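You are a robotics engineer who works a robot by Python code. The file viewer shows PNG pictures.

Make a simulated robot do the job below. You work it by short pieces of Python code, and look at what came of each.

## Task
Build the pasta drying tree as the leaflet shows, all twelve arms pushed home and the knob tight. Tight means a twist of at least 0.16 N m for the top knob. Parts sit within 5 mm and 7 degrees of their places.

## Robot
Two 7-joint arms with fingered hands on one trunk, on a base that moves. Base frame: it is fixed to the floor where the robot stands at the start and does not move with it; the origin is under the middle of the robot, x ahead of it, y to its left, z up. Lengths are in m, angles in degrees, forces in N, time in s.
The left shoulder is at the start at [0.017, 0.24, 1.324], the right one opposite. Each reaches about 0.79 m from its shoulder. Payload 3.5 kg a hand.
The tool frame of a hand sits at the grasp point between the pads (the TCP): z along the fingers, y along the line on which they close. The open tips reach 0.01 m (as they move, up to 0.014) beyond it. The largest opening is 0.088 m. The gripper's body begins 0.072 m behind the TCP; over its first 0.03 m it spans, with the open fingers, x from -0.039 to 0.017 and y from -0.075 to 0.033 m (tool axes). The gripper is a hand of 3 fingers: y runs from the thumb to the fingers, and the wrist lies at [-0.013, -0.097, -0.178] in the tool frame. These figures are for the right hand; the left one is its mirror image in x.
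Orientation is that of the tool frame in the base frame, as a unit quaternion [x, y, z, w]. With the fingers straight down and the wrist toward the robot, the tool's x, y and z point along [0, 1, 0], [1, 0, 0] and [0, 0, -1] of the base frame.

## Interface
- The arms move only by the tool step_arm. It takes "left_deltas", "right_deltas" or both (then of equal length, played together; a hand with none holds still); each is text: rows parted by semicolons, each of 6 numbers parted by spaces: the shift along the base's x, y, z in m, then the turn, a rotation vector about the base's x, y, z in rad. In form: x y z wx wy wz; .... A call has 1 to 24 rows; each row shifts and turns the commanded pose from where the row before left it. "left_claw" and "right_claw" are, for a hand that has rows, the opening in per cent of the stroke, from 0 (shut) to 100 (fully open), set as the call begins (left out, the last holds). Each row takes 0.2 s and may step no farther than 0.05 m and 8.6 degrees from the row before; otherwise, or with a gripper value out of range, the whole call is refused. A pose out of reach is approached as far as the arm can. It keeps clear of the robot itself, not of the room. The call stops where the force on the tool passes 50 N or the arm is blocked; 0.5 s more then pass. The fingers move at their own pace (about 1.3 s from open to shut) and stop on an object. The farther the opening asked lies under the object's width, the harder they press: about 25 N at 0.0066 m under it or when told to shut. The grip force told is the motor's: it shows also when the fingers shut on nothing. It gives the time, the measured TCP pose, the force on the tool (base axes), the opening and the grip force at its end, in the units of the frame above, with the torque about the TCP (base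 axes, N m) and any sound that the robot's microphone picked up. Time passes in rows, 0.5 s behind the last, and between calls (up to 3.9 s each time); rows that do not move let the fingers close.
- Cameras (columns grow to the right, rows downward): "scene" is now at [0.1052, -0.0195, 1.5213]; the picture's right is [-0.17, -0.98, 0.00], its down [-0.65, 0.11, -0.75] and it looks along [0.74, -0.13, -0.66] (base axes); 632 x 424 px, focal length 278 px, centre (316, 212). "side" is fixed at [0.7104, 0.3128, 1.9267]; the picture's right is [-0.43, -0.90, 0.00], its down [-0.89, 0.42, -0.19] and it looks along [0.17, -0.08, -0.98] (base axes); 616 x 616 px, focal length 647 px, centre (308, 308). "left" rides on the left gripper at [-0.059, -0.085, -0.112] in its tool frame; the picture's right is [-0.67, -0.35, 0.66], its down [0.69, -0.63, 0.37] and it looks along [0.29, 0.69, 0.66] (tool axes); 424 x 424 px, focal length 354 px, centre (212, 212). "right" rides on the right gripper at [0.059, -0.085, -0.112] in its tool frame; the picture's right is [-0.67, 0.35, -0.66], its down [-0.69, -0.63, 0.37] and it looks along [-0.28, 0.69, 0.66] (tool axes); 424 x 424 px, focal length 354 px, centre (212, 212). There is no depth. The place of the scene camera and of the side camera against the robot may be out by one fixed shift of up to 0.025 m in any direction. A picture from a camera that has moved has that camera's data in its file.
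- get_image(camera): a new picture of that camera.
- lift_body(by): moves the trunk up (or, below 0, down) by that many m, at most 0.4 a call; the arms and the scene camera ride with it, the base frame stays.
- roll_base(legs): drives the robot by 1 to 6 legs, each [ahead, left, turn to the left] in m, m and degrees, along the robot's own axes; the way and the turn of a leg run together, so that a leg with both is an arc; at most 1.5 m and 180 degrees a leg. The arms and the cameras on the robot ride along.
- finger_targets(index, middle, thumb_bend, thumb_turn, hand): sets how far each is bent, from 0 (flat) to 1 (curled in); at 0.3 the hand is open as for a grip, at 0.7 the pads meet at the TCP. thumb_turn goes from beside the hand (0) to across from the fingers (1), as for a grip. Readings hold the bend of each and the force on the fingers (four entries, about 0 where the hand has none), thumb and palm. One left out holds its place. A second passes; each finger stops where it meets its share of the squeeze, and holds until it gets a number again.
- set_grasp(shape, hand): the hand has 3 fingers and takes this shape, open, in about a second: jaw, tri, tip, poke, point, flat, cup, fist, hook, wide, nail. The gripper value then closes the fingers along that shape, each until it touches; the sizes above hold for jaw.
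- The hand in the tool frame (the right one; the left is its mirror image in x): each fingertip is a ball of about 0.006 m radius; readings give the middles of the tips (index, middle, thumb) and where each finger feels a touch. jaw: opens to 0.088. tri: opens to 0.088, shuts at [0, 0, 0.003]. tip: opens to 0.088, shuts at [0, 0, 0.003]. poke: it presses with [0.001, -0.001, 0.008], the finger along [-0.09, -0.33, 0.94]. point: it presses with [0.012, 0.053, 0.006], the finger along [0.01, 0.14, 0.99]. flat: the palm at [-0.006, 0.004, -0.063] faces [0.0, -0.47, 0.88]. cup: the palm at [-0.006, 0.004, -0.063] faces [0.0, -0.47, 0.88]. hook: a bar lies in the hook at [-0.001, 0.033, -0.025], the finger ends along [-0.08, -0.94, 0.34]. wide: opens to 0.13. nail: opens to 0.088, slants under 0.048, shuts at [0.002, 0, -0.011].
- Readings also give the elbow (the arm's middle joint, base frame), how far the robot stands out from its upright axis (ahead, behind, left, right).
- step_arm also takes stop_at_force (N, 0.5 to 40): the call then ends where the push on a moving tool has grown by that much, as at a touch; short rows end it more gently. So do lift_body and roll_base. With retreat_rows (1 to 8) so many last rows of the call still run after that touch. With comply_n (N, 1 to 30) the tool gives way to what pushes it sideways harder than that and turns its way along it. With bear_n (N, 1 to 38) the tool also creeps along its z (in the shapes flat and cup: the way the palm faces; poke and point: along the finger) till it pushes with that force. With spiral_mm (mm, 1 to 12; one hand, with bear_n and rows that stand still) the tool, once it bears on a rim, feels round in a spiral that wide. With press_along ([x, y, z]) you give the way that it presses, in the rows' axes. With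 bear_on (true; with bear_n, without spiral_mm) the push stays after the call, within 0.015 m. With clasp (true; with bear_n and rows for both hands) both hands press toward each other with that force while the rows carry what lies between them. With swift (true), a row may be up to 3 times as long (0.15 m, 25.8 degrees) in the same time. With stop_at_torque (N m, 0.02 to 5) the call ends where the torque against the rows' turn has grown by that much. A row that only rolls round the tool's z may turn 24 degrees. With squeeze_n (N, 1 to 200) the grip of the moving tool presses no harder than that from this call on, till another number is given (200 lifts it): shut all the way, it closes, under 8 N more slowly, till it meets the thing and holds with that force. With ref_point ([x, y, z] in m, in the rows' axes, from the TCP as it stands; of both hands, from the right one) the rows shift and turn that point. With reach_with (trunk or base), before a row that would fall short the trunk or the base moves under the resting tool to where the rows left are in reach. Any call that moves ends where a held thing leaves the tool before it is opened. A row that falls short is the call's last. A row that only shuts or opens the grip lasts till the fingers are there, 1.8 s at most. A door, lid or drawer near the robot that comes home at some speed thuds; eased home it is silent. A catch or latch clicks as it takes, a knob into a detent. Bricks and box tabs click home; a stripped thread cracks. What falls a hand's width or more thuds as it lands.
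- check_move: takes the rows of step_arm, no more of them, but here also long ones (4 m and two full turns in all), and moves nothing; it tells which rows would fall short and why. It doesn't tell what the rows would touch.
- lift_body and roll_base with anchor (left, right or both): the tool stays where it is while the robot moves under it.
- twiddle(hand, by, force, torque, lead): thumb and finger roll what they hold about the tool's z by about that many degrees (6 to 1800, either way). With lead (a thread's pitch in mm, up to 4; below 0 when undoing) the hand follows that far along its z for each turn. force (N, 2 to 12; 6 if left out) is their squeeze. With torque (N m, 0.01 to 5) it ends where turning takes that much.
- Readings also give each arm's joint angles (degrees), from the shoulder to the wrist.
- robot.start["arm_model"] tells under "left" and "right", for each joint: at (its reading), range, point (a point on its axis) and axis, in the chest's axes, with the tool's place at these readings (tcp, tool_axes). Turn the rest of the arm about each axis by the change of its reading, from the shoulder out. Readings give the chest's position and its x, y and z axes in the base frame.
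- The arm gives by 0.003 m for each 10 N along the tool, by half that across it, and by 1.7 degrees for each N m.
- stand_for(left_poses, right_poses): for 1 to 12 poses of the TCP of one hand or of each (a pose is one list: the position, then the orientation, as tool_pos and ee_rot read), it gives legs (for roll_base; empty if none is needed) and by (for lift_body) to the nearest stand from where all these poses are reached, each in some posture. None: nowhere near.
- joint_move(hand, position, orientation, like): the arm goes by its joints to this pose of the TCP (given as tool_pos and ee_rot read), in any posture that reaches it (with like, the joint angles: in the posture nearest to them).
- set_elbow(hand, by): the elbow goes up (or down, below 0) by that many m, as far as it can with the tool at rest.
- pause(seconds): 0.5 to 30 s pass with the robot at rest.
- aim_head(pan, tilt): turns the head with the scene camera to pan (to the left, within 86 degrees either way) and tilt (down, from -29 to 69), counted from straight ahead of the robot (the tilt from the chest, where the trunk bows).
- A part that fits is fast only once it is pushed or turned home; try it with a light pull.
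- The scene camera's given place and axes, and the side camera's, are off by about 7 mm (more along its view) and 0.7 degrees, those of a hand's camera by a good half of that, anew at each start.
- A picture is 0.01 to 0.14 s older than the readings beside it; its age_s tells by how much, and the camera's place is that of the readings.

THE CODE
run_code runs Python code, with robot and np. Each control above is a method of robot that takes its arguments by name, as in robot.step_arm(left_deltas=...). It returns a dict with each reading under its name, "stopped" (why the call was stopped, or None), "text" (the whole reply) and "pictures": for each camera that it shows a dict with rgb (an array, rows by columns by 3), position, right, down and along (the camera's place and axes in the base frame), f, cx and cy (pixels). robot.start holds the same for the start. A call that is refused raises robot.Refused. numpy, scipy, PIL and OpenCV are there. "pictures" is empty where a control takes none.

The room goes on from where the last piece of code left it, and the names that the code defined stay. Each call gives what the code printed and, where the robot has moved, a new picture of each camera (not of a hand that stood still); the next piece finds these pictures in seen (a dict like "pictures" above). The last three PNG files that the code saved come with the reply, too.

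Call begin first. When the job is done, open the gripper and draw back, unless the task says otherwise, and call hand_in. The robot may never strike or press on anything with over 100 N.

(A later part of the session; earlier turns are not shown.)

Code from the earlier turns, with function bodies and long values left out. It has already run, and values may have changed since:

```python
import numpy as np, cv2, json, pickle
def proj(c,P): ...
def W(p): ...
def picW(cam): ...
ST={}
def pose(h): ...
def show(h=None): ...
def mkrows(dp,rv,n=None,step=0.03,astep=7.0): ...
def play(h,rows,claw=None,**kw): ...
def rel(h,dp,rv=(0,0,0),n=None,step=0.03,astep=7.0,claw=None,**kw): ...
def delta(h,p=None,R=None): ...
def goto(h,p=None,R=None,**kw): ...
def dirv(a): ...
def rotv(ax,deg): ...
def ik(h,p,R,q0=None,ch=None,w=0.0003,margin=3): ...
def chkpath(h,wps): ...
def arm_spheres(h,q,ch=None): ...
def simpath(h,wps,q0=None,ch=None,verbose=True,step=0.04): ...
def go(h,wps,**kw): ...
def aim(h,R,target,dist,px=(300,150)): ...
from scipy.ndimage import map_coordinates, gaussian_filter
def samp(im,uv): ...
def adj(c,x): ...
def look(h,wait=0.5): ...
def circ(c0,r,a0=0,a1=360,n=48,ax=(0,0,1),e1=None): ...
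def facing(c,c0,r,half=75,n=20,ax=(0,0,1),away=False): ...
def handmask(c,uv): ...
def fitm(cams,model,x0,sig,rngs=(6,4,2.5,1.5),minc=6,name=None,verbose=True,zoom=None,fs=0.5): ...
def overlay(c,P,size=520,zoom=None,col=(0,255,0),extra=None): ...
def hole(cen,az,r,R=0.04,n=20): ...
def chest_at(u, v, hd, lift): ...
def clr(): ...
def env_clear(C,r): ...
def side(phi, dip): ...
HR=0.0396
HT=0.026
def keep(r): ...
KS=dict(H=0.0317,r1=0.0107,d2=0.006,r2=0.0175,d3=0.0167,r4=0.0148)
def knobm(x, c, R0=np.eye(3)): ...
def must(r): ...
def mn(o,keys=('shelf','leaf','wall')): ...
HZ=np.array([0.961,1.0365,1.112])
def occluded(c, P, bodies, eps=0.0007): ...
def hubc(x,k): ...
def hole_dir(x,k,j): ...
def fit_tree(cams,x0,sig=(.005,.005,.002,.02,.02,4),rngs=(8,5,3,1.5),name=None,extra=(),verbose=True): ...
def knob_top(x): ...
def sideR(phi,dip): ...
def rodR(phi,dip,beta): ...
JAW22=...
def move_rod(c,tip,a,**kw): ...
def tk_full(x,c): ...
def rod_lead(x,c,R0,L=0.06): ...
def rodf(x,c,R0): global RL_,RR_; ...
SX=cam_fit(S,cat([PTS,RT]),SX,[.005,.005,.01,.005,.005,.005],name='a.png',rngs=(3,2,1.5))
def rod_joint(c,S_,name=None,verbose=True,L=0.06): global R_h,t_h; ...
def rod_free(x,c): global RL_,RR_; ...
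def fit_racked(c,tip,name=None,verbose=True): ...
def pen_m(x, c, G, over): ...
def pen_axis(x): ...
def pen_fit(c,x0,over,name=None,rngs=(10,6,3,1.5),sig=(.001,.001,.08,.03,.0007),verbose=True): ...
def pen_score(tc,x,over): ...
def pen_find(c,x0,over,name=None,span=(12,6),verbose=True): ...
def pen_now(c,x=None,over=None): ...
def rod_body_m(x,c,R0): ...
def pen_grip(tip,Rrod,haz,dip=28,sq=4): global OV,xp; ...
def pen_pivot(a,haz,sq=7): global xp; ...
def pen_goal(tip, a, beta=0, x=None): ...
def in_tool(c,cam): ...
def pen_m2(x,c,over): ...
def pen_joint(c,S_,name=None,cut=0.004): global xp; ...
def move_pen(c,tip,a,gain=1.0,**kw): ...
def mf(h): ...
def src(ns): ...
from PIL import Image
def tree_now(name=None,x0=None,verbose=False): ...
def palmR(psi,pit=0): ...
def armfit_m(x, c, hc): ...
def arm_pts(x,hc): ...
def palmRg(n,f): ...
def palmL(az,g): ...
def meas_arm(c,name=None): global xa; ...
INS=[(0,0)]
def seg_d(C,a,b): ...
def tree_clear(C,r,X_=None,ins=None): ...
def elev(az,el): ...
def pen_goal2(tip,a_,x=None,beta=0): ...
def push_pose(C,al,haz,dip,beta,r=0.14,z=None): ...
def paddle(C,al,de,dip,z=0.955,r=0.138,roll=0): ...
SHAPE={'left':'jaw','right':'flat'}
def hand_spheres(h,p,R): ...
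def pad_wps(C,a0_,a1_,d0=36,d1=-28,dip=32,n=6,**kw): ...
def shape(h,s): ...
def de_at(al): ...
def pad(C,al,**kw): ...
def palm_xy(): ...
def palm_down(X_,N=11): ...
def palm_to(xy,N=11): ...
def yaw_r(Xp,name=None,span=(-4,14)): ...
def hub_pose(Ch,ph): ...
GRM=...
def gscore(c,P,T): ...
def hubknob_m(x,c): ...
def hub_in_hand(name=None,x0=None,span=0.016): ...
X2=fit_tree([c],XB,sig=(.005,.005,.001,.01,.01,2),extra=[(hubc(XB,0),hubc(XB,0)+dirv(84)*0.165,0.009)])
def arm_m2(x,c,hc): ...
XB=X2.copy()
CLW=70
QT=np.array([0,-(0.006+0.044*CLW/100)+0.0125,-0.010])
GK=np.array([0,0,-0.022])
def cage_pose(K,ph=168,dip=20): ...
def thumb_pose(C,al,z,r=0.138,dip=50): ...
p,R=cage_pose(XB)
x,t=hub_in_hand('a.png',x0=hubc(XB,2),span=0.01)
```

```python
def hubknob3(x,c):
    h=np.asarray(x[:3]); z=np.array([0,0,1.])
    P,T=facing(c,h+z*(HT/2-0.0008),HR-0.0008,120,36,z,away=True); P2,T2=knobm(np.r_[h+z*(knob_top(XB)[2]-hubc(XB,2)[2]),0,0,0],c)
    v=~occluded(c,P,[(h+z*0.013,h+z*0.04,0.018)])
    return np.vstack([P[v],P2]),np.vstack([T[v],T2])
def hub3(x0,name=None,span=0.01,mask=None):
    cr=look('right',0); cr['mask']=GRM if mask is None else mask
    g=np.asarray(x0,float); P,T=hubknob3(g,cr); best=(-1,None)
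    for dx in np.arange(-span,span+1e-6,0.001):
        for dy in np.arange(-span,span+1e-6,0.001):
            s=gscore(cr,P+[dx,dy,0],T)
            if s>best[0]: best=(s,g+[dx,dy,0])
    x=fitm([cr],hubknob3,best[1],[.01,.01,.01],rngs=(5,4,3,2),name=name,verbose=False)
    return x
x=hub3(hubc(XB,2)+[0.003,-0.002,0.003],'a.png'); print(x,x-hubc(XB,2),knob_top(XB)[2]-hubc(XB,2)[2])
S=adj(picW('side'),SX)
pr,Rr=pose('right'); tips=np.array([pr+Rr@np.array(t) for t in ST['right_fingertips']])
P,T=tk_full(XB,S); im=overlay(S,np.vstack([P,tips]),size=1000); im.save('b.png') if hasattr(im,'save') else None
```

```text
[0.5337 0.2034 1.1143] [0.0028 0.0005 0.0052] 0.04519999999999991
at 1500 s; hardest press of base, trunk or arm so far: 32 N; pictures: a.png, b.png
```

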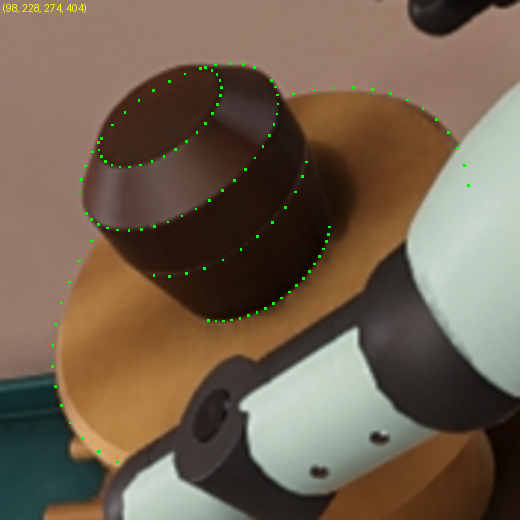

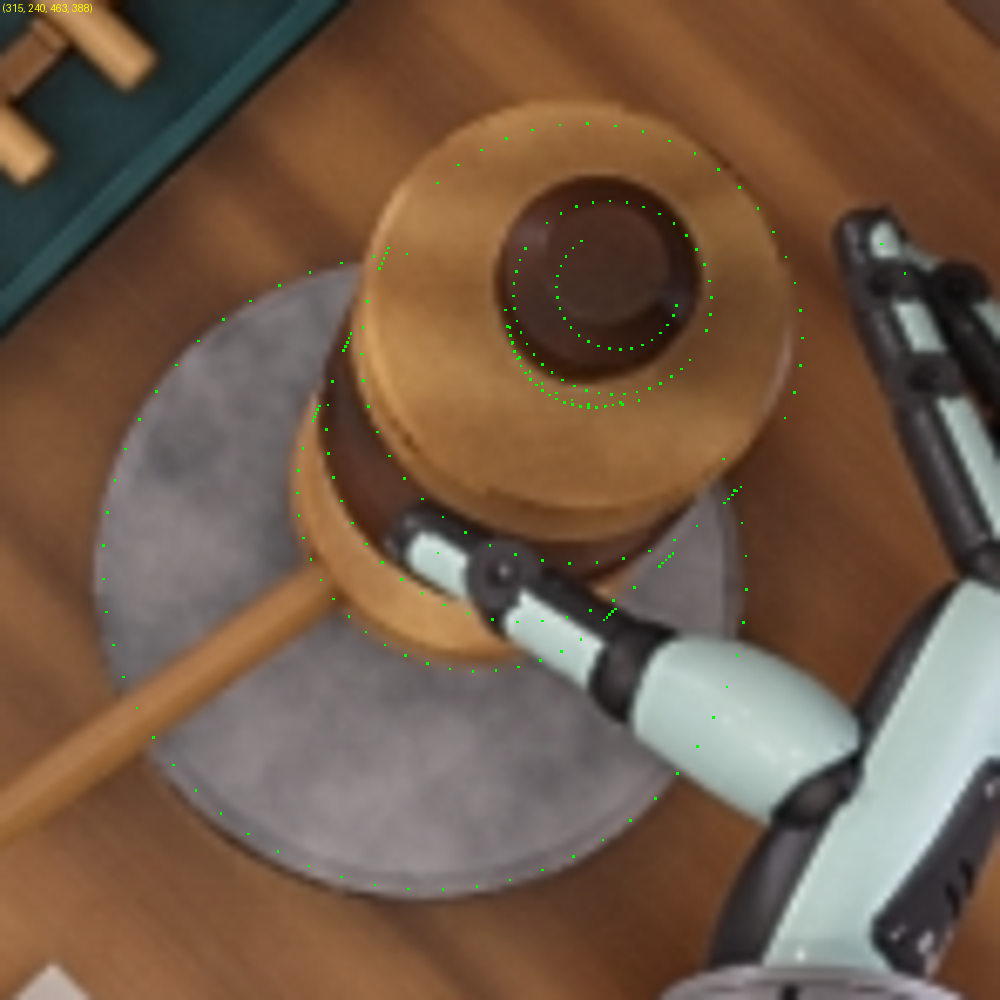

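```python
RZO=0.003
def cage_pose(K,ph=168,dip=20):
    R=sideR(ph,dip); return np.r_[np.asarray(K)[:2],HZ[2]+XB[2]+0.013+0.0265+RZO]-R@GK,R
K0=x[:2].copy(); p,R=cage_pose(K0)
must(goto('right',p,R,n=8,claw=70,stop_at_force=2))
for cl in (45,32,24):
    must(rel('right',[0,0,0],n=3,claw=cl)); print(cl,ST['right_opening'],ST['right_finger forces'],ST.get('right_touch'),(R.T@mf('right')).round(1))
    if sum(ST['right_finger forces'])>2: break
clr()
S=picW('side'); Image.fromarray(S['rgb'][230:370,340:480]).resize((840,840),Image.LANCZOS).save('a.png')
Sc=picW('scene'); Image.fromarray(Sc['rgb'][80:180,360:500]).resize((980,700),Image.LANCZOS).save('b.png')
```

```text
45 0.0392 [0.1, 0.0, 0.0, 0.0, 0.0, 0.1] None [ 0.2  0.2 -0.2]
32 0.0282 [0.0, 0.1, 0.0, 0.0, 0.1, 0.0] None [0.1 0.  0. ]
24 0.0222 [0.0, 0.0, 0.0, 0.1, 0.0, 0.0] None [0.2 0.1 0. ]
left {'counter': 0.151, 'wall': 0.382, 'shelf': 0.362, 'leaf': 0.109, 'tray': 0.117, 'post': 0.115} elbow [1.04 0.67 1.05]
right {'counter': 0.212, 'wall': 0.171, 'shelf': 0.166, 'leaf': 0.029, 'tray': 0.288, 'post': -0.005} elbow [0.23 0.54 1.09]
at 1506 s; hardest press of base, trunk or arm so far: 32 N; pictures: scene, right, side, a.png, b.png
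```

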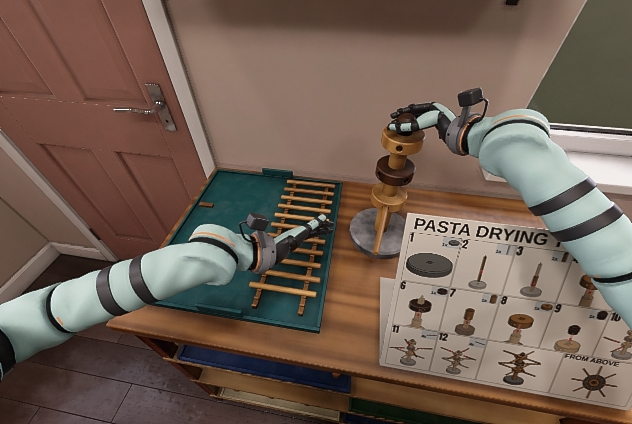

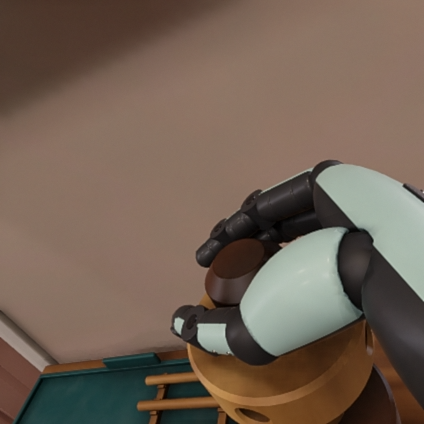

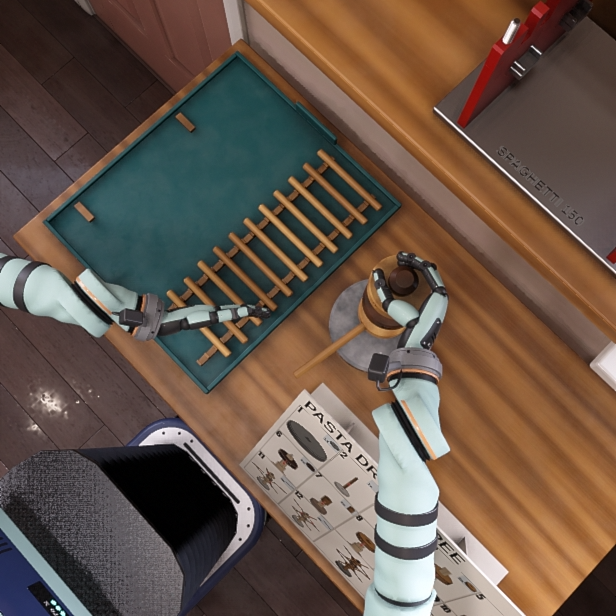

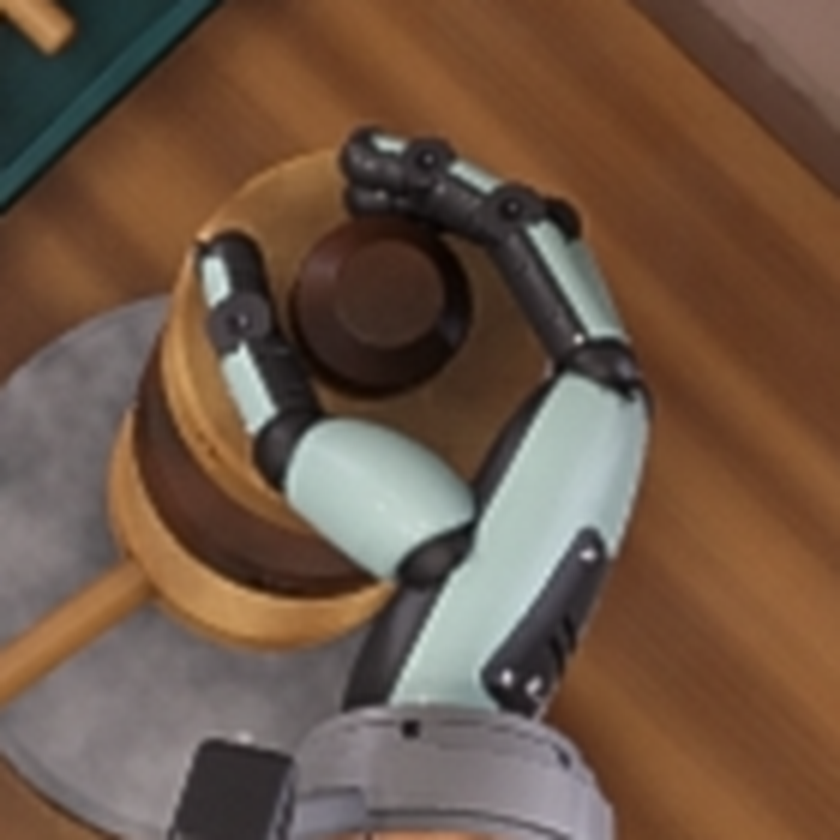

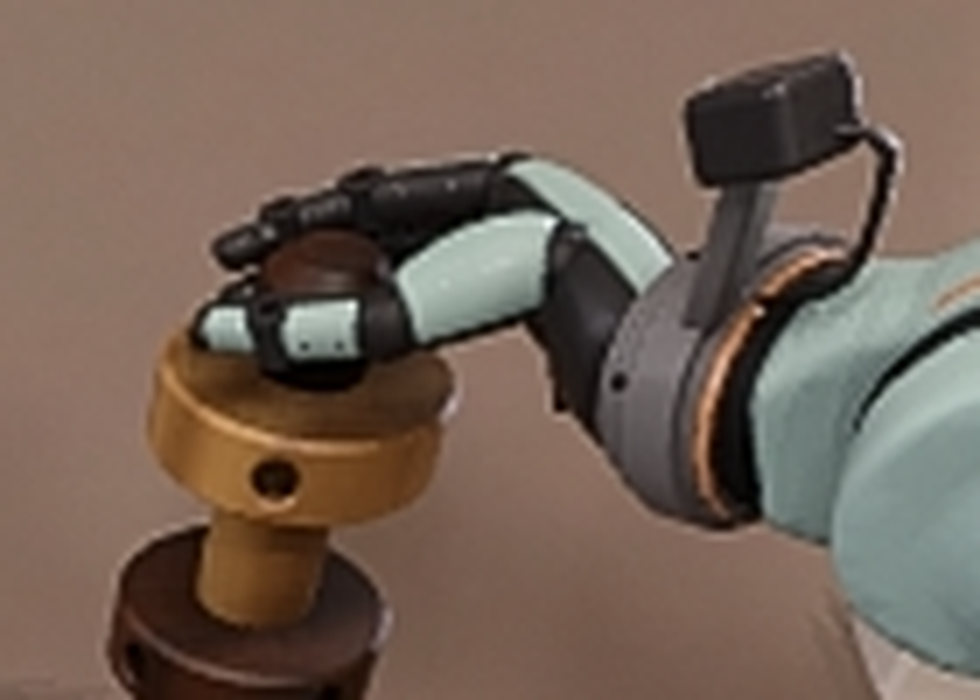

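```python
GK=np.array([0,0.002,-0.026]); p,R=cage_pose(K0)
must(goto('right',p,R,n=3,stop_at_force=2)); must(rel('right',[0,0,0],n=3,claw=16)); print(ST['right_opening'],ST['right_finger forces'],ST.get('right_touch'),(R.T@mf('right')).round(1))
must(rel('left',[0.03,0.0,0.03],n=2)); shape('left','jaw')
ZA=hubc(XB,0)[2]-0.004; CA=hubc(XB,0)
pa,Rp=thumb_pose(CA,80+6,ZA)
wps=[(pa+[0.07,0.04,0.06],Rp),(pa+[0.02,0.012,0.035],Rp)]
simpath('left',wps+[(pa,Rp)]); print(chkpath('left',wps+[(pa,Rp)]))
must(go('left',wps,claw=CLW,stop_at_force=3)); clr(); show('left')
```

```text
0.013 [0.0, 0.0, 0.0, 0.1, 0.1, 0.0] None [ 0.1  0.1 -0.2]
   [0.618 0.364 0.995] [  44.   31.  -40.  118.   70. -113.  169.] err 0.000 0.1 {'counter': 0.137, 'wall': 0.352, 'shelf': 0.291, 'leaf': 0.062, 'tray': 0.103, 'post': 0.091} elbow [0.93 0.58 1.04]
   [0.568 0.336 0.97 ] [  48.   23.  -45.  105.   62. -106.  165.] err 0.000 0.0 {'counter': 0.112, 'wall': 0.324, 'shelf': 0.294, 'leaf': 0.043, 'tray': 0.085, 'post': 0.044} elbow [0.89 0.56 1.04]
   [0.548 0.324 0.935] [ 48.  20. -48.  97.  55. -98. 162.] err 0.000 0.0 {'counter': 0.077, 'wall': 0.312, 'shelf': 0.318, 'leaf': 0.017, 'tray': 0.066, 'post': 0.03} elbow [0.87 0.56 1.03]
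every row is in reach
left fingertips at the last pose, as now bent (base frame): [[0.847, 0.235, 0.913], [0.847, 0.246, 0.904], [0.771, 0.268, 0.962]]
left {'counter': 0.115, 'wall': 0.325, 'shelf': 0.293, 'leaf': 0.041, 'tray': 0.088, 'post': 0.045} elbow [0.89 0.55 1.04]
right {'counter': 0.206, 'wall': 0.174, 'shelf': 0.169, 'leaf': 0.028, 'tray': 0.288, 'post': -0.006} elbow [0.23 0.54 1.09]
left p [0.5666 0.3361 0.9719] y [ 0.614 -0.612 -0.499] z [-0.722 -0.18  -0.668] F [ 0.1 -0.1  1.3] T [ 0.03 -0.    0.  ] open 0.0596 grip 0.1 q [50.4, 25.2, -47.0, 106.6, 64.2, -106.1, 168.1]
at 1516 s; hardest press of base, trunk or arm so far: 32 N; pictures: scene, right, left, side
```

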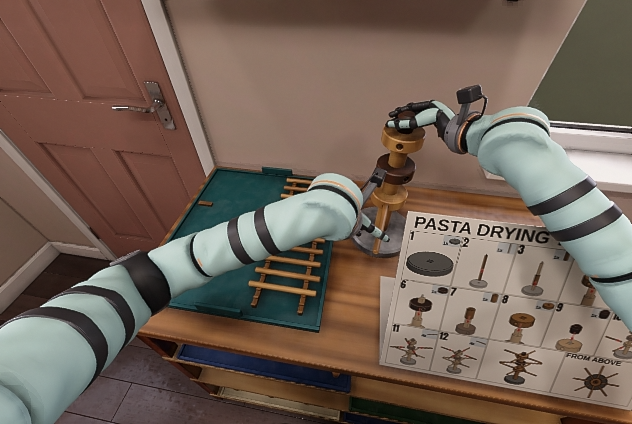

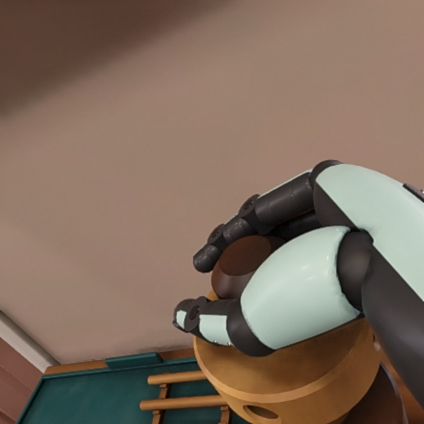

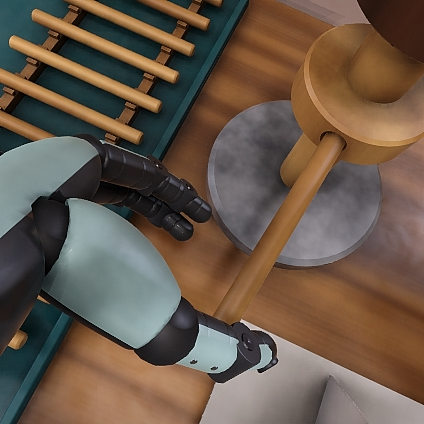

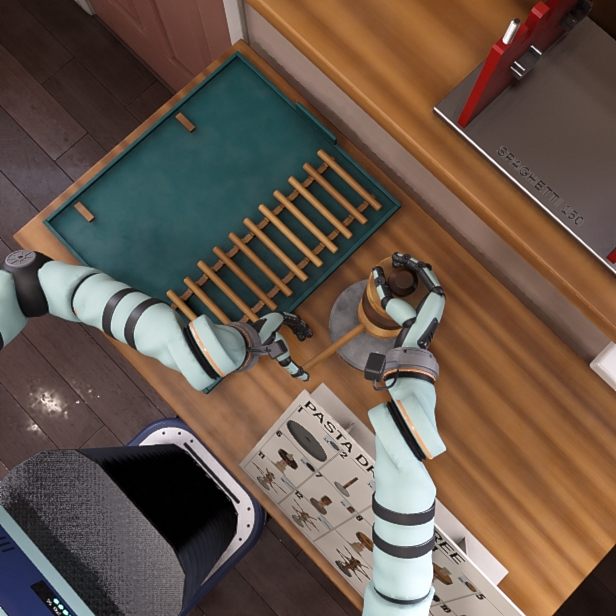

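```python
def thumb_pose(C,al,z,r=0.142,dip=50,deep=0.010):
    haz=np.interp(al,[-25,65,85],[14,42,45]); beta=np.interp(al,[-25,30,65,85],[-12,-8,-12,-28])
    R=rodR(haz,dip,beta); A=np.r_[np.asarray(C)[:2]+dirv(al)[:2]*r,z]
    t=R@np.array([0,-0.05,1.]); t/=np.linalg.norm(t); n=np.cross(t,dirv(al)); n/=np.linalg.norm(n); n*=np.sign(n@dirv(al-90))
    Bp=A-n*0.0125; s=max((Bp[2]-(z-deep))/-t[2],0.012); tip=Bp+t*s
    return tip-R@np.array([0,-(0.006+0.044*CLW/100),0.002]),R
print(ST['left_finger forces'],ST['left_fingertips'])
pa,Rp=thumb_pose(CA,83,ZA); simpath('left',[(pa,Rp)])
must(go('left',[(pa,Rp)],stop_at_force=2,step=0.008)); clr(); print(ST['left_finger forces'])
def stroke_to(al,C,z,n=3):
    p,R=thumb_pose(C,al,z); dp,rv=delta('left',p,R); rows=mkrows(dp,rv,n=n)+[np.zeros(6)]*2
    must(play('left',rows,stop_at_force=12))
    Rq=rotv([0,0,1],al); FL=Rq.T@mf('left'); FR=Rq.T@mf('right')
    print(al,'L',FL.round(1),np.array(ST['left_finger forces'])[[0,1,4,5]],'R',FR.round(1),np.array(ST['right_finger forces'])[[0,1,4,5]],ST['right_opening'])
    return FL,FR
for al in (78,73,68,63,58):
    FL,FR=stroke_to(al,CA,ZA)
    if np.linalg.norm(FL)>10: break
S=picW('side'); Image.fromarray(S['rgb'][220:420,260:460]).resize((1000,1000),Image.LANCZOS).save('a.png')
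```

```text
[0.0, 0.1, 0.0, 0.0, 0.0, 0.0] [[-0.0046, 0.0361, 0.0023], [0.0089, 0.0366, 0.0027], [0.0002, -0.0378, 0.0027]]
   [0.543 0.317 0.929] [ 51.  20. -53.  96.  53. -96. 164.] err 0.000 0.0 {'counter': 0.074, 'wall': 0.304, 'shelf': 0.324, 'leaf': 0.006, 'tray': 0.067, 'post': 0.022} elbow [0.87 0.55 1.04]
left {'counter': 0.076, 'wall': 0.305, 'shelf': 0.323, 'leaf': 0.007, 'tray': 0.068, 'post': 0.023} elbow [0.85 0.58 1.01]
right {'counter': 0.206, 'wall': 0.175, 'shelf': 0.169, 'leaf': 0.029, 'tray': 0.288, 'post': -0.007} elbow [0.23 0.54 1.09]
[0.0, 0.1, 0.1, 0.1, 0.0, 0.0]
78 L [ 0.1 -0.3  0.1] [0.  0.1 0.1 0. ] R [-0.   0.1  0.1] [0.1 0.  0.1 0. ] 0.0128
73 L [-0.  -0.3  0.2] [0.  0.1 0.2 0.1] R [-0.3  0.2  0.1] [0. 0. 0. 0.] 0.0128
68 L [-0.3  1.5  0.9] [0.1 0.  1.8 0.1] R [-0.  -0.1  0.3] [0.  0.1 0.1 0. ] 0.0128
63 L [0.8 5.1 2. ] [0.  0.1 5.9 0. ] R [ 0.6 -0.8  0.1] [0.  0.  0.6 0. ] 0.0158
58 L [1.6 5.1 2.9] [0.1 0.1 6.3 0. ] R [ 1.4 -0.9  0.3] [0.7 0.  1.9 0. ] 0.0135
at 1526 s; hardest press of base, trunk or arm so far: 32 N; pictures: scene, left, side, a.png
```

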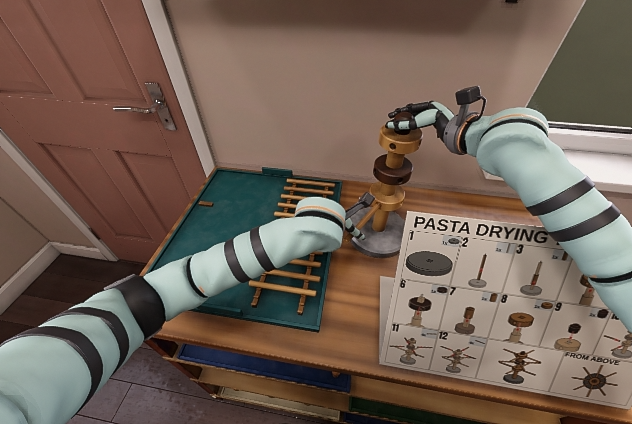

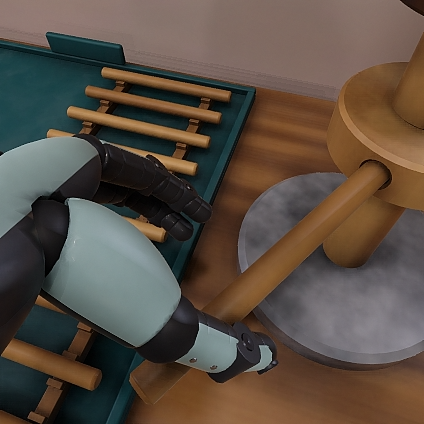

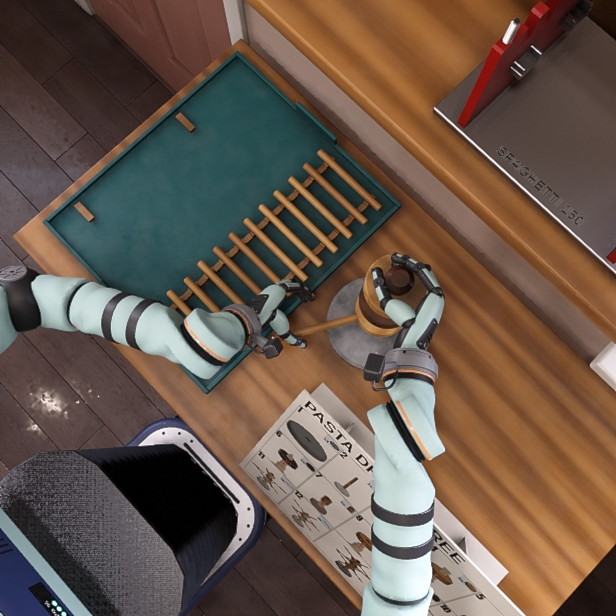

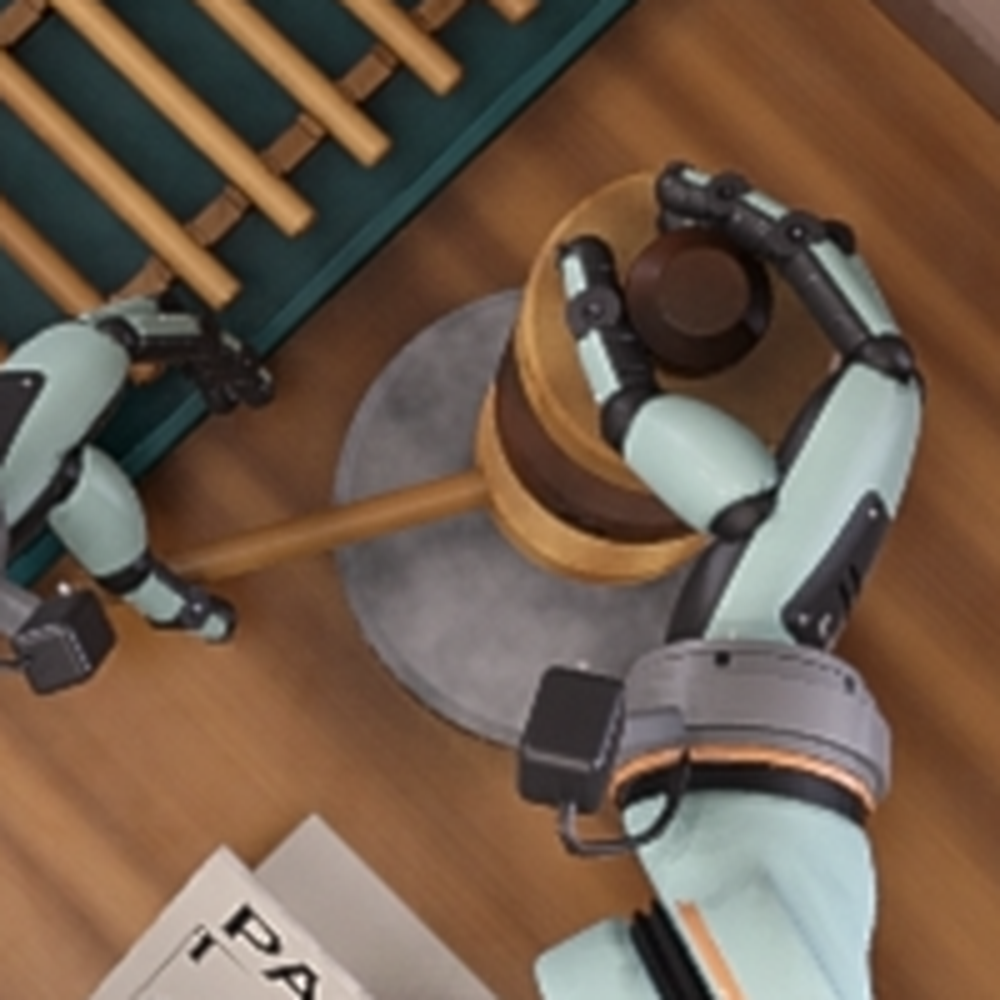

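```python
def plate_fit(x0,name=None,span=0.012):
    S=adj(picW('side'),SX); S.pop('mask',None)
    def md(x,c): return circ(np.r_[x[:2],0.843],0.0788,a0=-25,a1=160,n=60)
    P,T=md(np.asarray(x0),S); best=(-1,None)
    for dx in np.arange(-span,span+1e-6,0.0015):
        for dy in np.arange(-span,span+1e-6,0.0015):
            s=gscore(S,P+[dx,dy,0],T)
            if s>best[0]: best=(s,np.asarray(x0)[:2]+[dx,dy])
    return fitm([S],md,best[1],[.01,.01],rngs=(3,2,1.5),name=name,verbose=False)
PC=plate_fit(CA,'a.png'); print(PC,CA)
for al in (52,46,40,34,28):
    C=PC*0.6+K0*0.4
    FL,FR=stroke_to(al,C,ZA+0.003); PC=plate_fit(PC,'a.png',0.008); print('    plate',PC.round(4))
    if np.linalg.norm(FL)>10 or PC[0]>0.56: break
S=picW('side'); Image.fromarray(S['rgb'][200:400,260:460]).resize((1000,1000),Image.LANCZOS).save('b.png')
```

```text
[0.5363 0.2064] [0.5309 0.2029 0.9581]
52 L [-1.1  4.6  0.2] [0.  0.  3.6 0. ] R [ 1.3 -1.8  0.1] [1.9 0.1 2.6 0. ] 0.0145
    plate [0.5395 0.2043]
46 L [-2.3  6.1  0.9] [0.  0.  6.6 0. ] R [ 0.5 -3.4  0.5] [3.6 0.4 3.3 0.1] 0.0146
    plate [0.5399 0.2034]
40 L [-1.6  6.6  2.2] [0.1 0.  6.5 0. ] R [ 0.9 -2.5  1. ] [2.6 0.9 2.6 0. ] 0.0132
    plate [0.5393 0.2033]
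34 L [-1.8  6.6  2. ] [0.  0.  6.9 0. ] R [ 0.5 -3.2  1.2] [3.2 1.9 1.8 0.1] 0.0139
    plate [0.5399 0.2024]
28 L [-1.9  6.1  0.4] [0.  0.  6.2 0. ] R [-0.3 -3.4  1. ] [2.6 1.5 1.5 0. ] 0.0147
    plate [0.5396 0.2021]
at 1533 s; hardest press of base, trunk or arm so far: 32 N; pictures: scene, left, side, a.png, b.png
```

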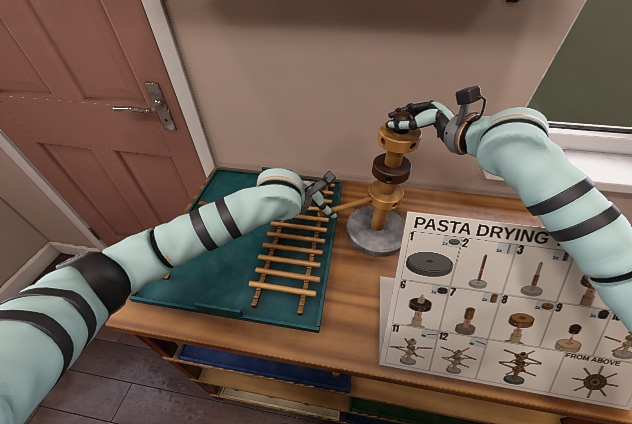

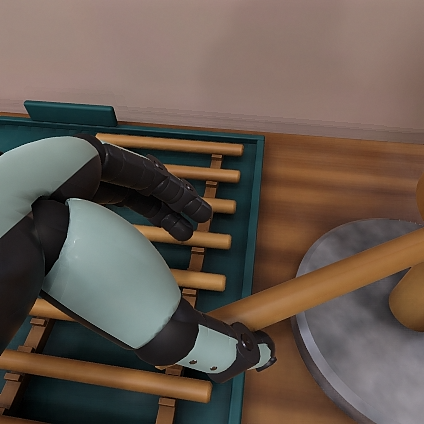

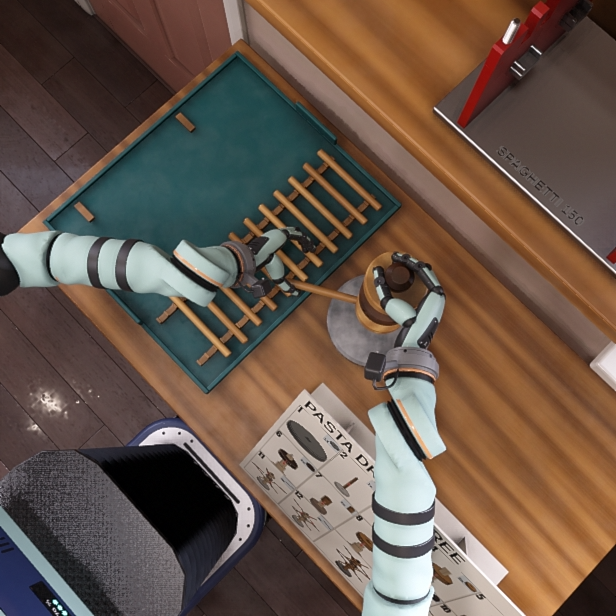

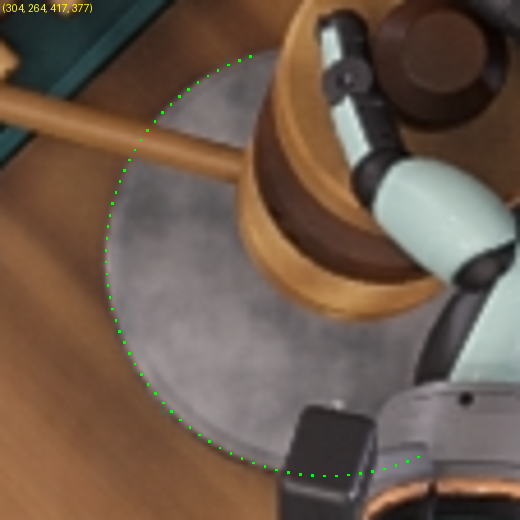

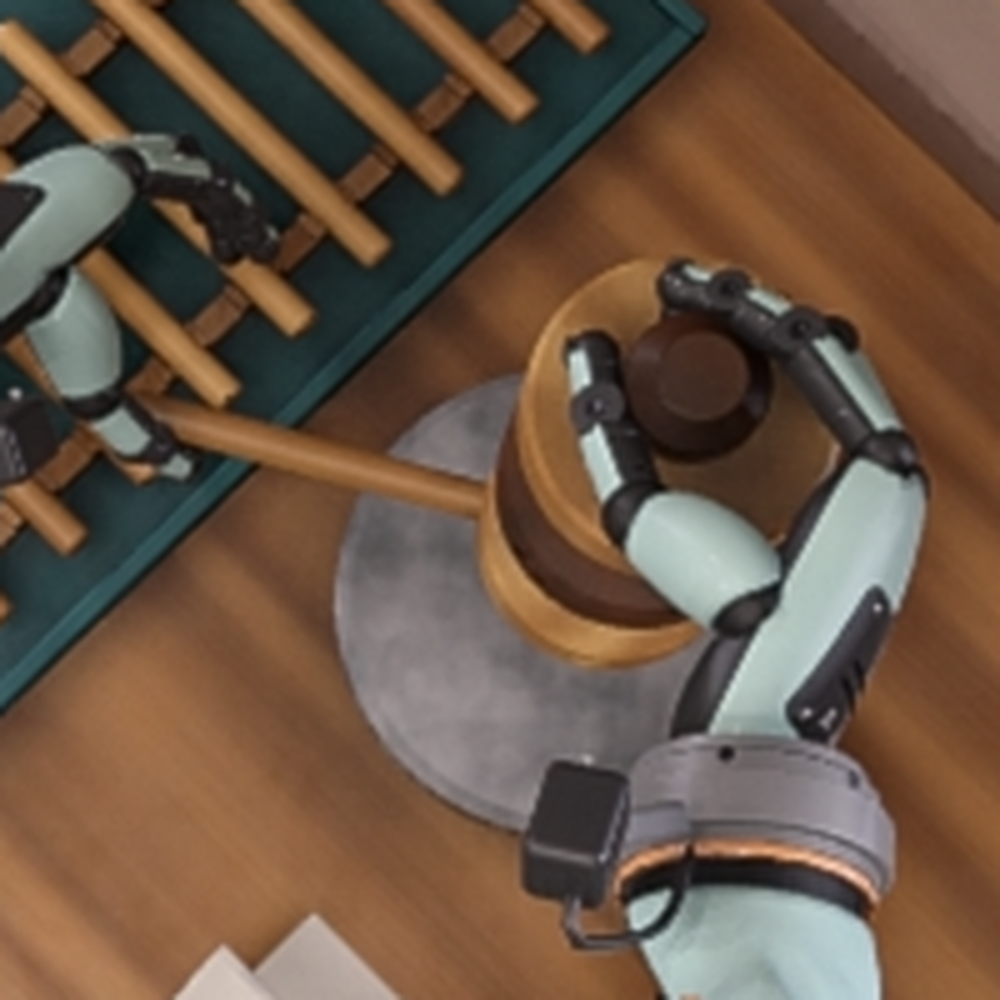

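```python
def stroke_to(al,C,z,n=3,r=0.142,dK=None):
    p,R=thumb_pose(C,al,z,r=r); dp,rv=delta('left',p,R); rows=mkrows(dp,rv,n=n)+[np.zeros(6)]*2
    if dK is not None and np.linalg.norm(dK)>1e-4: must(rel('right',np.r_[dK,0],n=2,stop_at_force=6))
    must(play('left',rows,stop_at_force=12))
    Rq=rotv([0,0,1],al); FL=Rq.T@mf('left'); FR=Rq.T@mf('right')
    print(al,'L',FL.round(1),np.array(ST['left_finger forces'])[[0,1,4,5]],'R',FR.round(1),np.array(ST['right_finger forces'])[[0,1,4,5]],ST['right_opening'])
    return FL,FR
Kc=K0+[0.004,-0.002]
for i,al in enumerate((21,14,7,0,-7,-14,-21,-28)):
    dK=np.array([0.0015,0.0]) if i<7 else None
    if dK is not None: Kc=Kc+dK
    C=PC*0.6+Kc*0.4
    FL,FR=stroke_to(al,C,ZA+0.003,r=0.141-0.001*i,dK=dK); PC=plate_fit(PC,'a.png',0.008); print('    plate',PC.round(4),ST['left_joint angles'])
    if np.linalg.norm(FL)>11 or PC[0]>0.56: break
S=picW('side'); Image.fromarray(S['rgb'][190:390,260:460]).resize((1000,1000),Image.LANCZOS).save('b.png')
```

```text
21 L [-2.   5.6 -0.3] [0.1 0.  5.6 0. ] R [-0.5 -2.8  0.2] [2.4 0.9 0.7 0. ] 0.0133
    plate [0.5393 0.2023] [48.7, 36.7, -45.0, 90.7, 49.4, -69.4, 119.1]
14 L [-1.   5.5 -0.4] [0.  0.1 5.3 0. ] R [-0.6 -2.2  0.2] [2.9 0.  1.1 0. ] 0.0148
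    plate [0.5405 0.203 ] [50.5, 36.8, -45.0, 85.7, 52.8, -64.6, 112.3]
7 L [-0.7  5.7 -0.2] [0.1 0.  6.  0. ] R [ 0.2 -2.5  1.5] [2.9 0.  0.  0. ] 0.0151
    plate [0.5417 0.2025] [52.6, 36.3, -45.3, 79.5, 57.1, -59.8, 104.2]
0 L [-1.   6.2 -0.4] [0.  0.  5.8 0. ] R [-0.  -3.1  1.3] [3.6 0.  0.  0.1] 0.0153
    plate [0.5416 0.2016] [55.6, 34.7, -45.8, 72.4, 62.2, -57.1, 95.9]
-7 L [-1.8  4.9 -1. ] [0. 0. 5. 0.] R [-0.6 -3.2  0. ] [2.6 0.  0.  0. ] 0.0152
    plate [0.5399 0.2023] [58.3, 32.6, -45.4, 64.8, 67.2, -54.2, 87.3]
-14 L [ 0.4  5.2 -0.1] [0.  0.  5.4 0.1] R [ 0.5 -2.3  1.9] [2.9 0.  0.  0. ] 0.0152
    plate [0.5399 0.1997] [62.1, 28.8, -44.9, 54.2, 73.6, -52.9, 76.1]
-21 L [-1.   5.  -0.2] [0.  0.  5.4 0.1] R [ 1.3 -3.4  3.1] [4.6 0.2 0.1 0.1] 0.0153
    plate [0.5374 0.1966] [66.1, 23.6, -42.7, 40.9, 79.7, -50.9, 63.1]
-28 L [-0.5  5.5 -0.6] [0.  0.1 5.8 0. ] R [ 0.4 -3.3  2. ] [3.9 1.5 0.  0. ] 0.0153
    plate [0.5344 0.1957] [75.1, 14.2, -37.0, 15.3, 88.0, -48.7, 42.7]
at 1550 s; hardest press of base, trunk or arm so far: 32 N; pictures: scene, right, left, side, a.png, b.png
```

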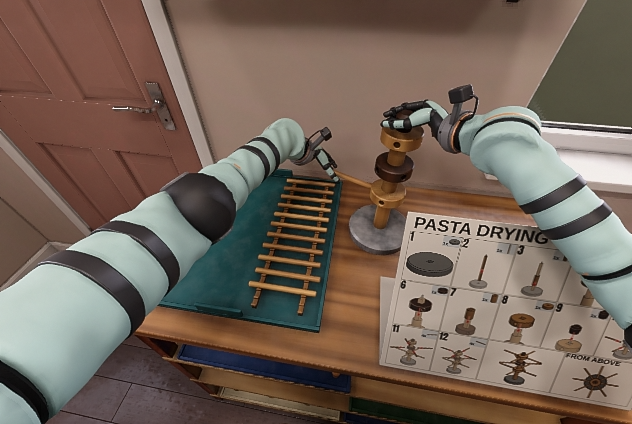

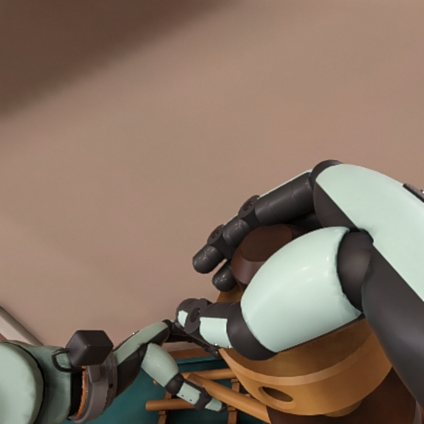

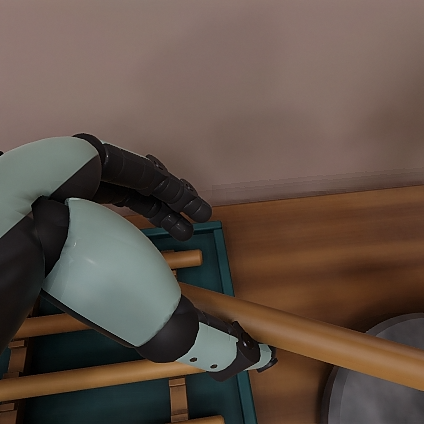

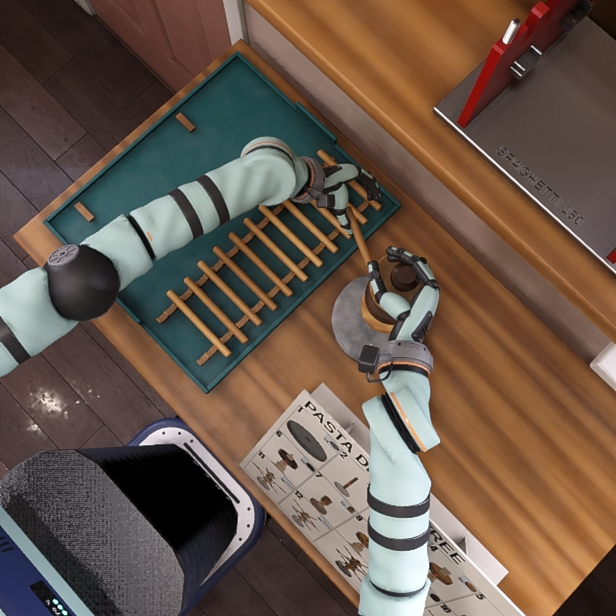

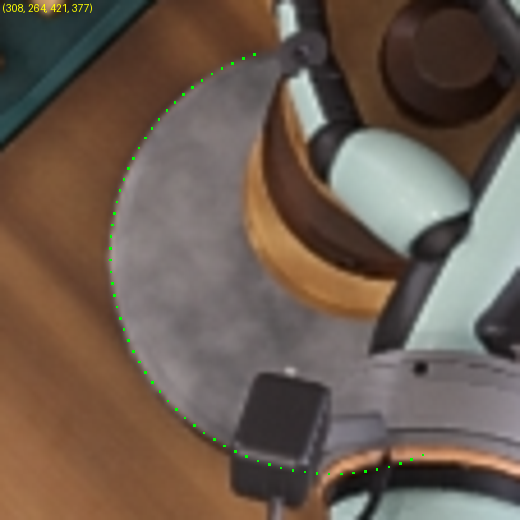

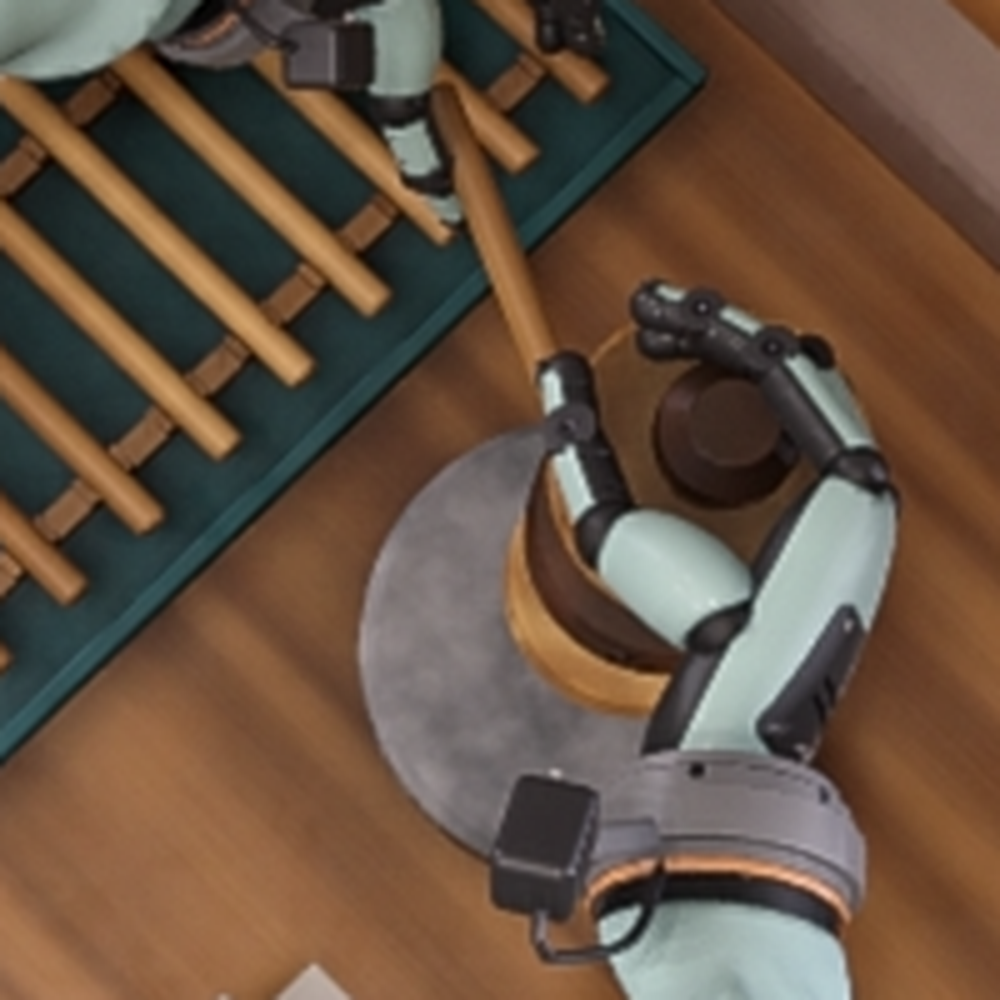

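```python
must(go('left',[thumb_pose(C,-18,ZA+0.003,r=0.137)],step=0.006))
must(rel('left',[0.035,0.02,0.05],n=4,stop_at_force=3))
must(rel('right',[0,0,0.0],n=3,claw=70))
pr,Rr=pose('right'); must(rel('right',-Rr[:,2]*0.05+[0,0,0.015],n=5,stop_at_force=3))
RPK=(np.array([0.465,0.235,1.20]),sideR(165,35)); must(go('right',[RPK],stop_at_force=3))
# left camera looks at the tree from the rack side
Rv=side(35,12); pv=aim('left',Rv,hubc(XB,0)+[0,0,0.03],0.27,px=(300,170)); print(pv)
simpath('left',[(pv,Rv)]); must(go('left',[(pv,Rv)],claw=21,stop_at_force=3)); clr()
c=look('left'); c['mask']=JAW22
```

```text
[0.5616 0.3354 0.959 ]
   [0.562 0.335 0.959] [ 11.   5. -35. 105. -22. -41. 134.] err 0.000 0.0 {'counter': 0.093, 'wall': 0.164, 'shelf': 0.256, 'leaf': 0.046, 'tray': 0.071, 'post': 0.019} elbow [0.83 0.73 0.92]
left {'counter': 0.094, 'wall': 0.318, 'shelf': 0.424, 'leaf': 0.046, 'tray': 0.071, 'post': 0.037} elbow [0.85 0.71 0.93]
right {'counter': 0.281, 'wall': 0.21, 'shelf': 0.132, 'leaf': 0.116, 'tray': 0.375, 'post': 0.068} elbow [0.16 0.55 1.16]
at 1574 s; hardest press of base, trunk or arm so far: 32 N; pictures: scene, right, left, side
```

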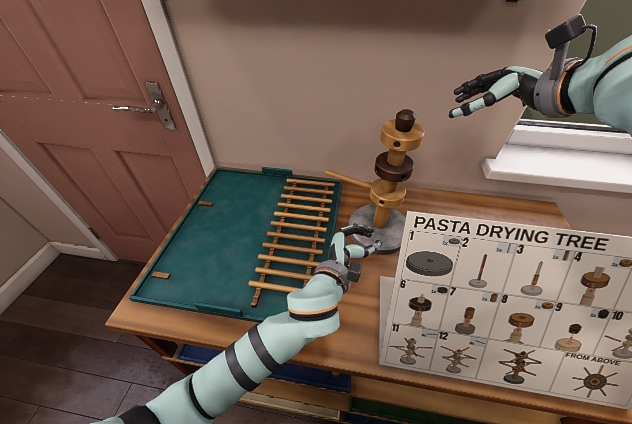

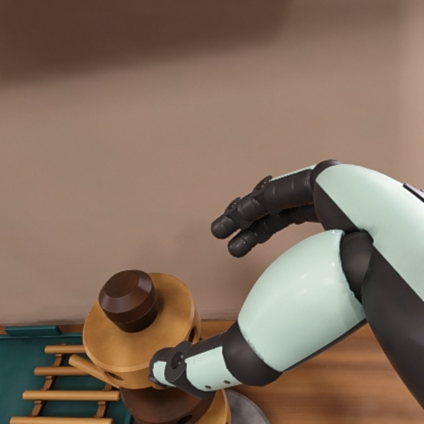

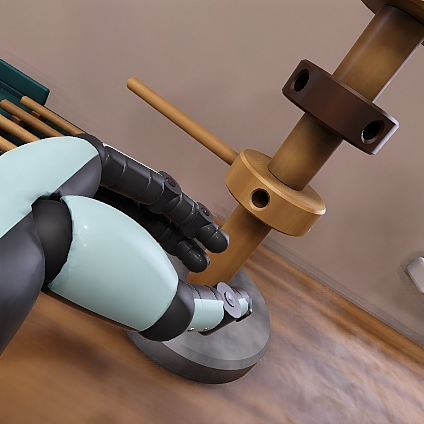

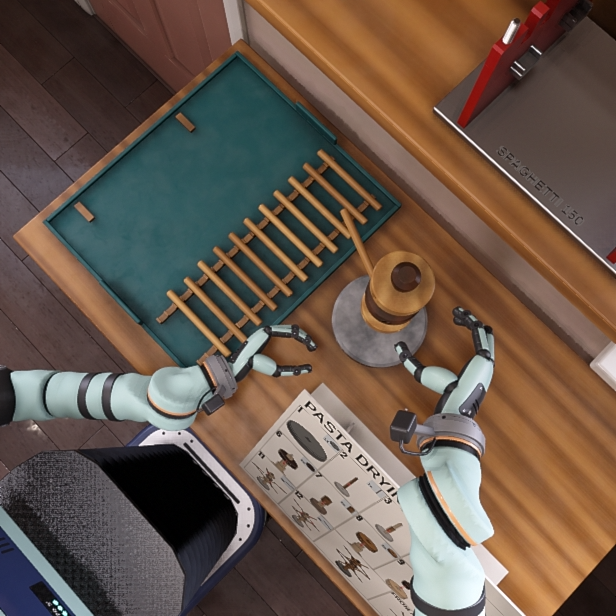

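```python
def arm_bodies(X_,ins=None): return [(hubc(X_,k),hubc(X_,k)+hole_dir(X_,k,j)*0.168-[0,0,0.005],0.0105) for k,j in (INS if ins is None else ins)]
def tree_find(c,X0,span=8,name=None,extra=()):
    # coarse position, then yaw search, then fine fit
    x=np.array(X0,float); ex=arm_bodies(x)+list(extra)
    x=fit_tree([c],x,sig=(.005,.005,.001,.01,.01,0.01),verbose=False,rngs=(12,7,3,2),extra=ex)
    g=gaussian_filter(c['rgb'].astype(float).mean(2),1.0); best=(1e9,None)
    for yy in np.arange(X0[5]-span,X0[5]+span+.01,0.5):
        y=x.copy(); y[5]=yy; ss=[]
        for k in range(3):
          for j in range(4):
            if (k,j) in INS: continue
            d=hole_dir(X0,k,j); w=c['position']-(hubc(y,k)+d*HR); w/=np.linalg.norm(w)
            if w@d>0.55:
                P,_=hole(np.zeros(3),yy+(-45 if k==1 else 0)+90*j,0.0042,R=HR-0.0015,n=12); uv=proj(c,P+hubc(y,k))
                if uv.min()>2 and uv.max()<421 and not handmask(c,uv).any(): ss.append(samp(g,uv).mean())
        if ss and np.mean(ss)<best[0]: best=(np.mean(ss),yy)
    if best[1] is not None: x[5]=best[1]
    return fit_tree([c],x,sig=(.005,.005,.001,.01,.01,2),rngs=(4,3,2,1.5),name=name,extra=arm_bodies(x)+list(extra))
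def arm_meas(cams,X_,k,j,name=None):
    hc=hubc(X_,k); d=hole_dir(X_,k,j); az0=np.arctan2(d[1],d[0]); best=(-1,None)
    for c in cams: c['tail']=True
    for da in np.radians(np.arange(-8,8.1,0.5)):
        for rr in np.arange(0.160,0.181,0.002):
            x=[az0+da,-0.04,rr]; s=sum(gscore(c,*arm_m2(x,c,hc)) for c in cams)
            if s>best[0]: best=(s,x)
    x=fitm(cams,lambda x,c: arm_m2(x,c,hc),best[1],[.05,.01,.005],rngs=(4,3,2,1.5),name=name,verbose=False)
    print('arm',k,j,'az-hole %.1f el %.1f r %.4f'%(np.degrees(x[0]-az0),np.degrees(x[1]),x[2])); return x
X0=XB.copy(); X0[:2]=[0.5335,0.195]; X0[5]=-20
X=tree_find(c,X0,name='a.png'); XB=X.copy()
S=adj(picW('side'),SX); S['far']=True; S.pop('mask',None)
arm_meas([c,S],XB,0,0,'b.png'); arm_meas([c],XB,0,0); arm_meas([S],XB,0,0); print(plate_fit(XB[:2]))
```

```text
fit [  0.5348   0.195   -0.0016  -0.0044  -0.0012 -16.1862] sd [0.0001 0.0003 0.0001 0.0014 0.0026 0.3802] n 168 med|r| 0.40 inl 0.76
arm 0 0 az-hole -4.2 el -2.2 r 0.1641
arm 0 0 az-hole -2.7 el -1.7 r 0.1609
arm 0 0 az-hole -4.2 el -2.2 r 0.1642
[0.5341 0.1959]
at 1574 s; hardest press of base, trunk or arm so far: 32 N; pictures: a.png, b.png
```

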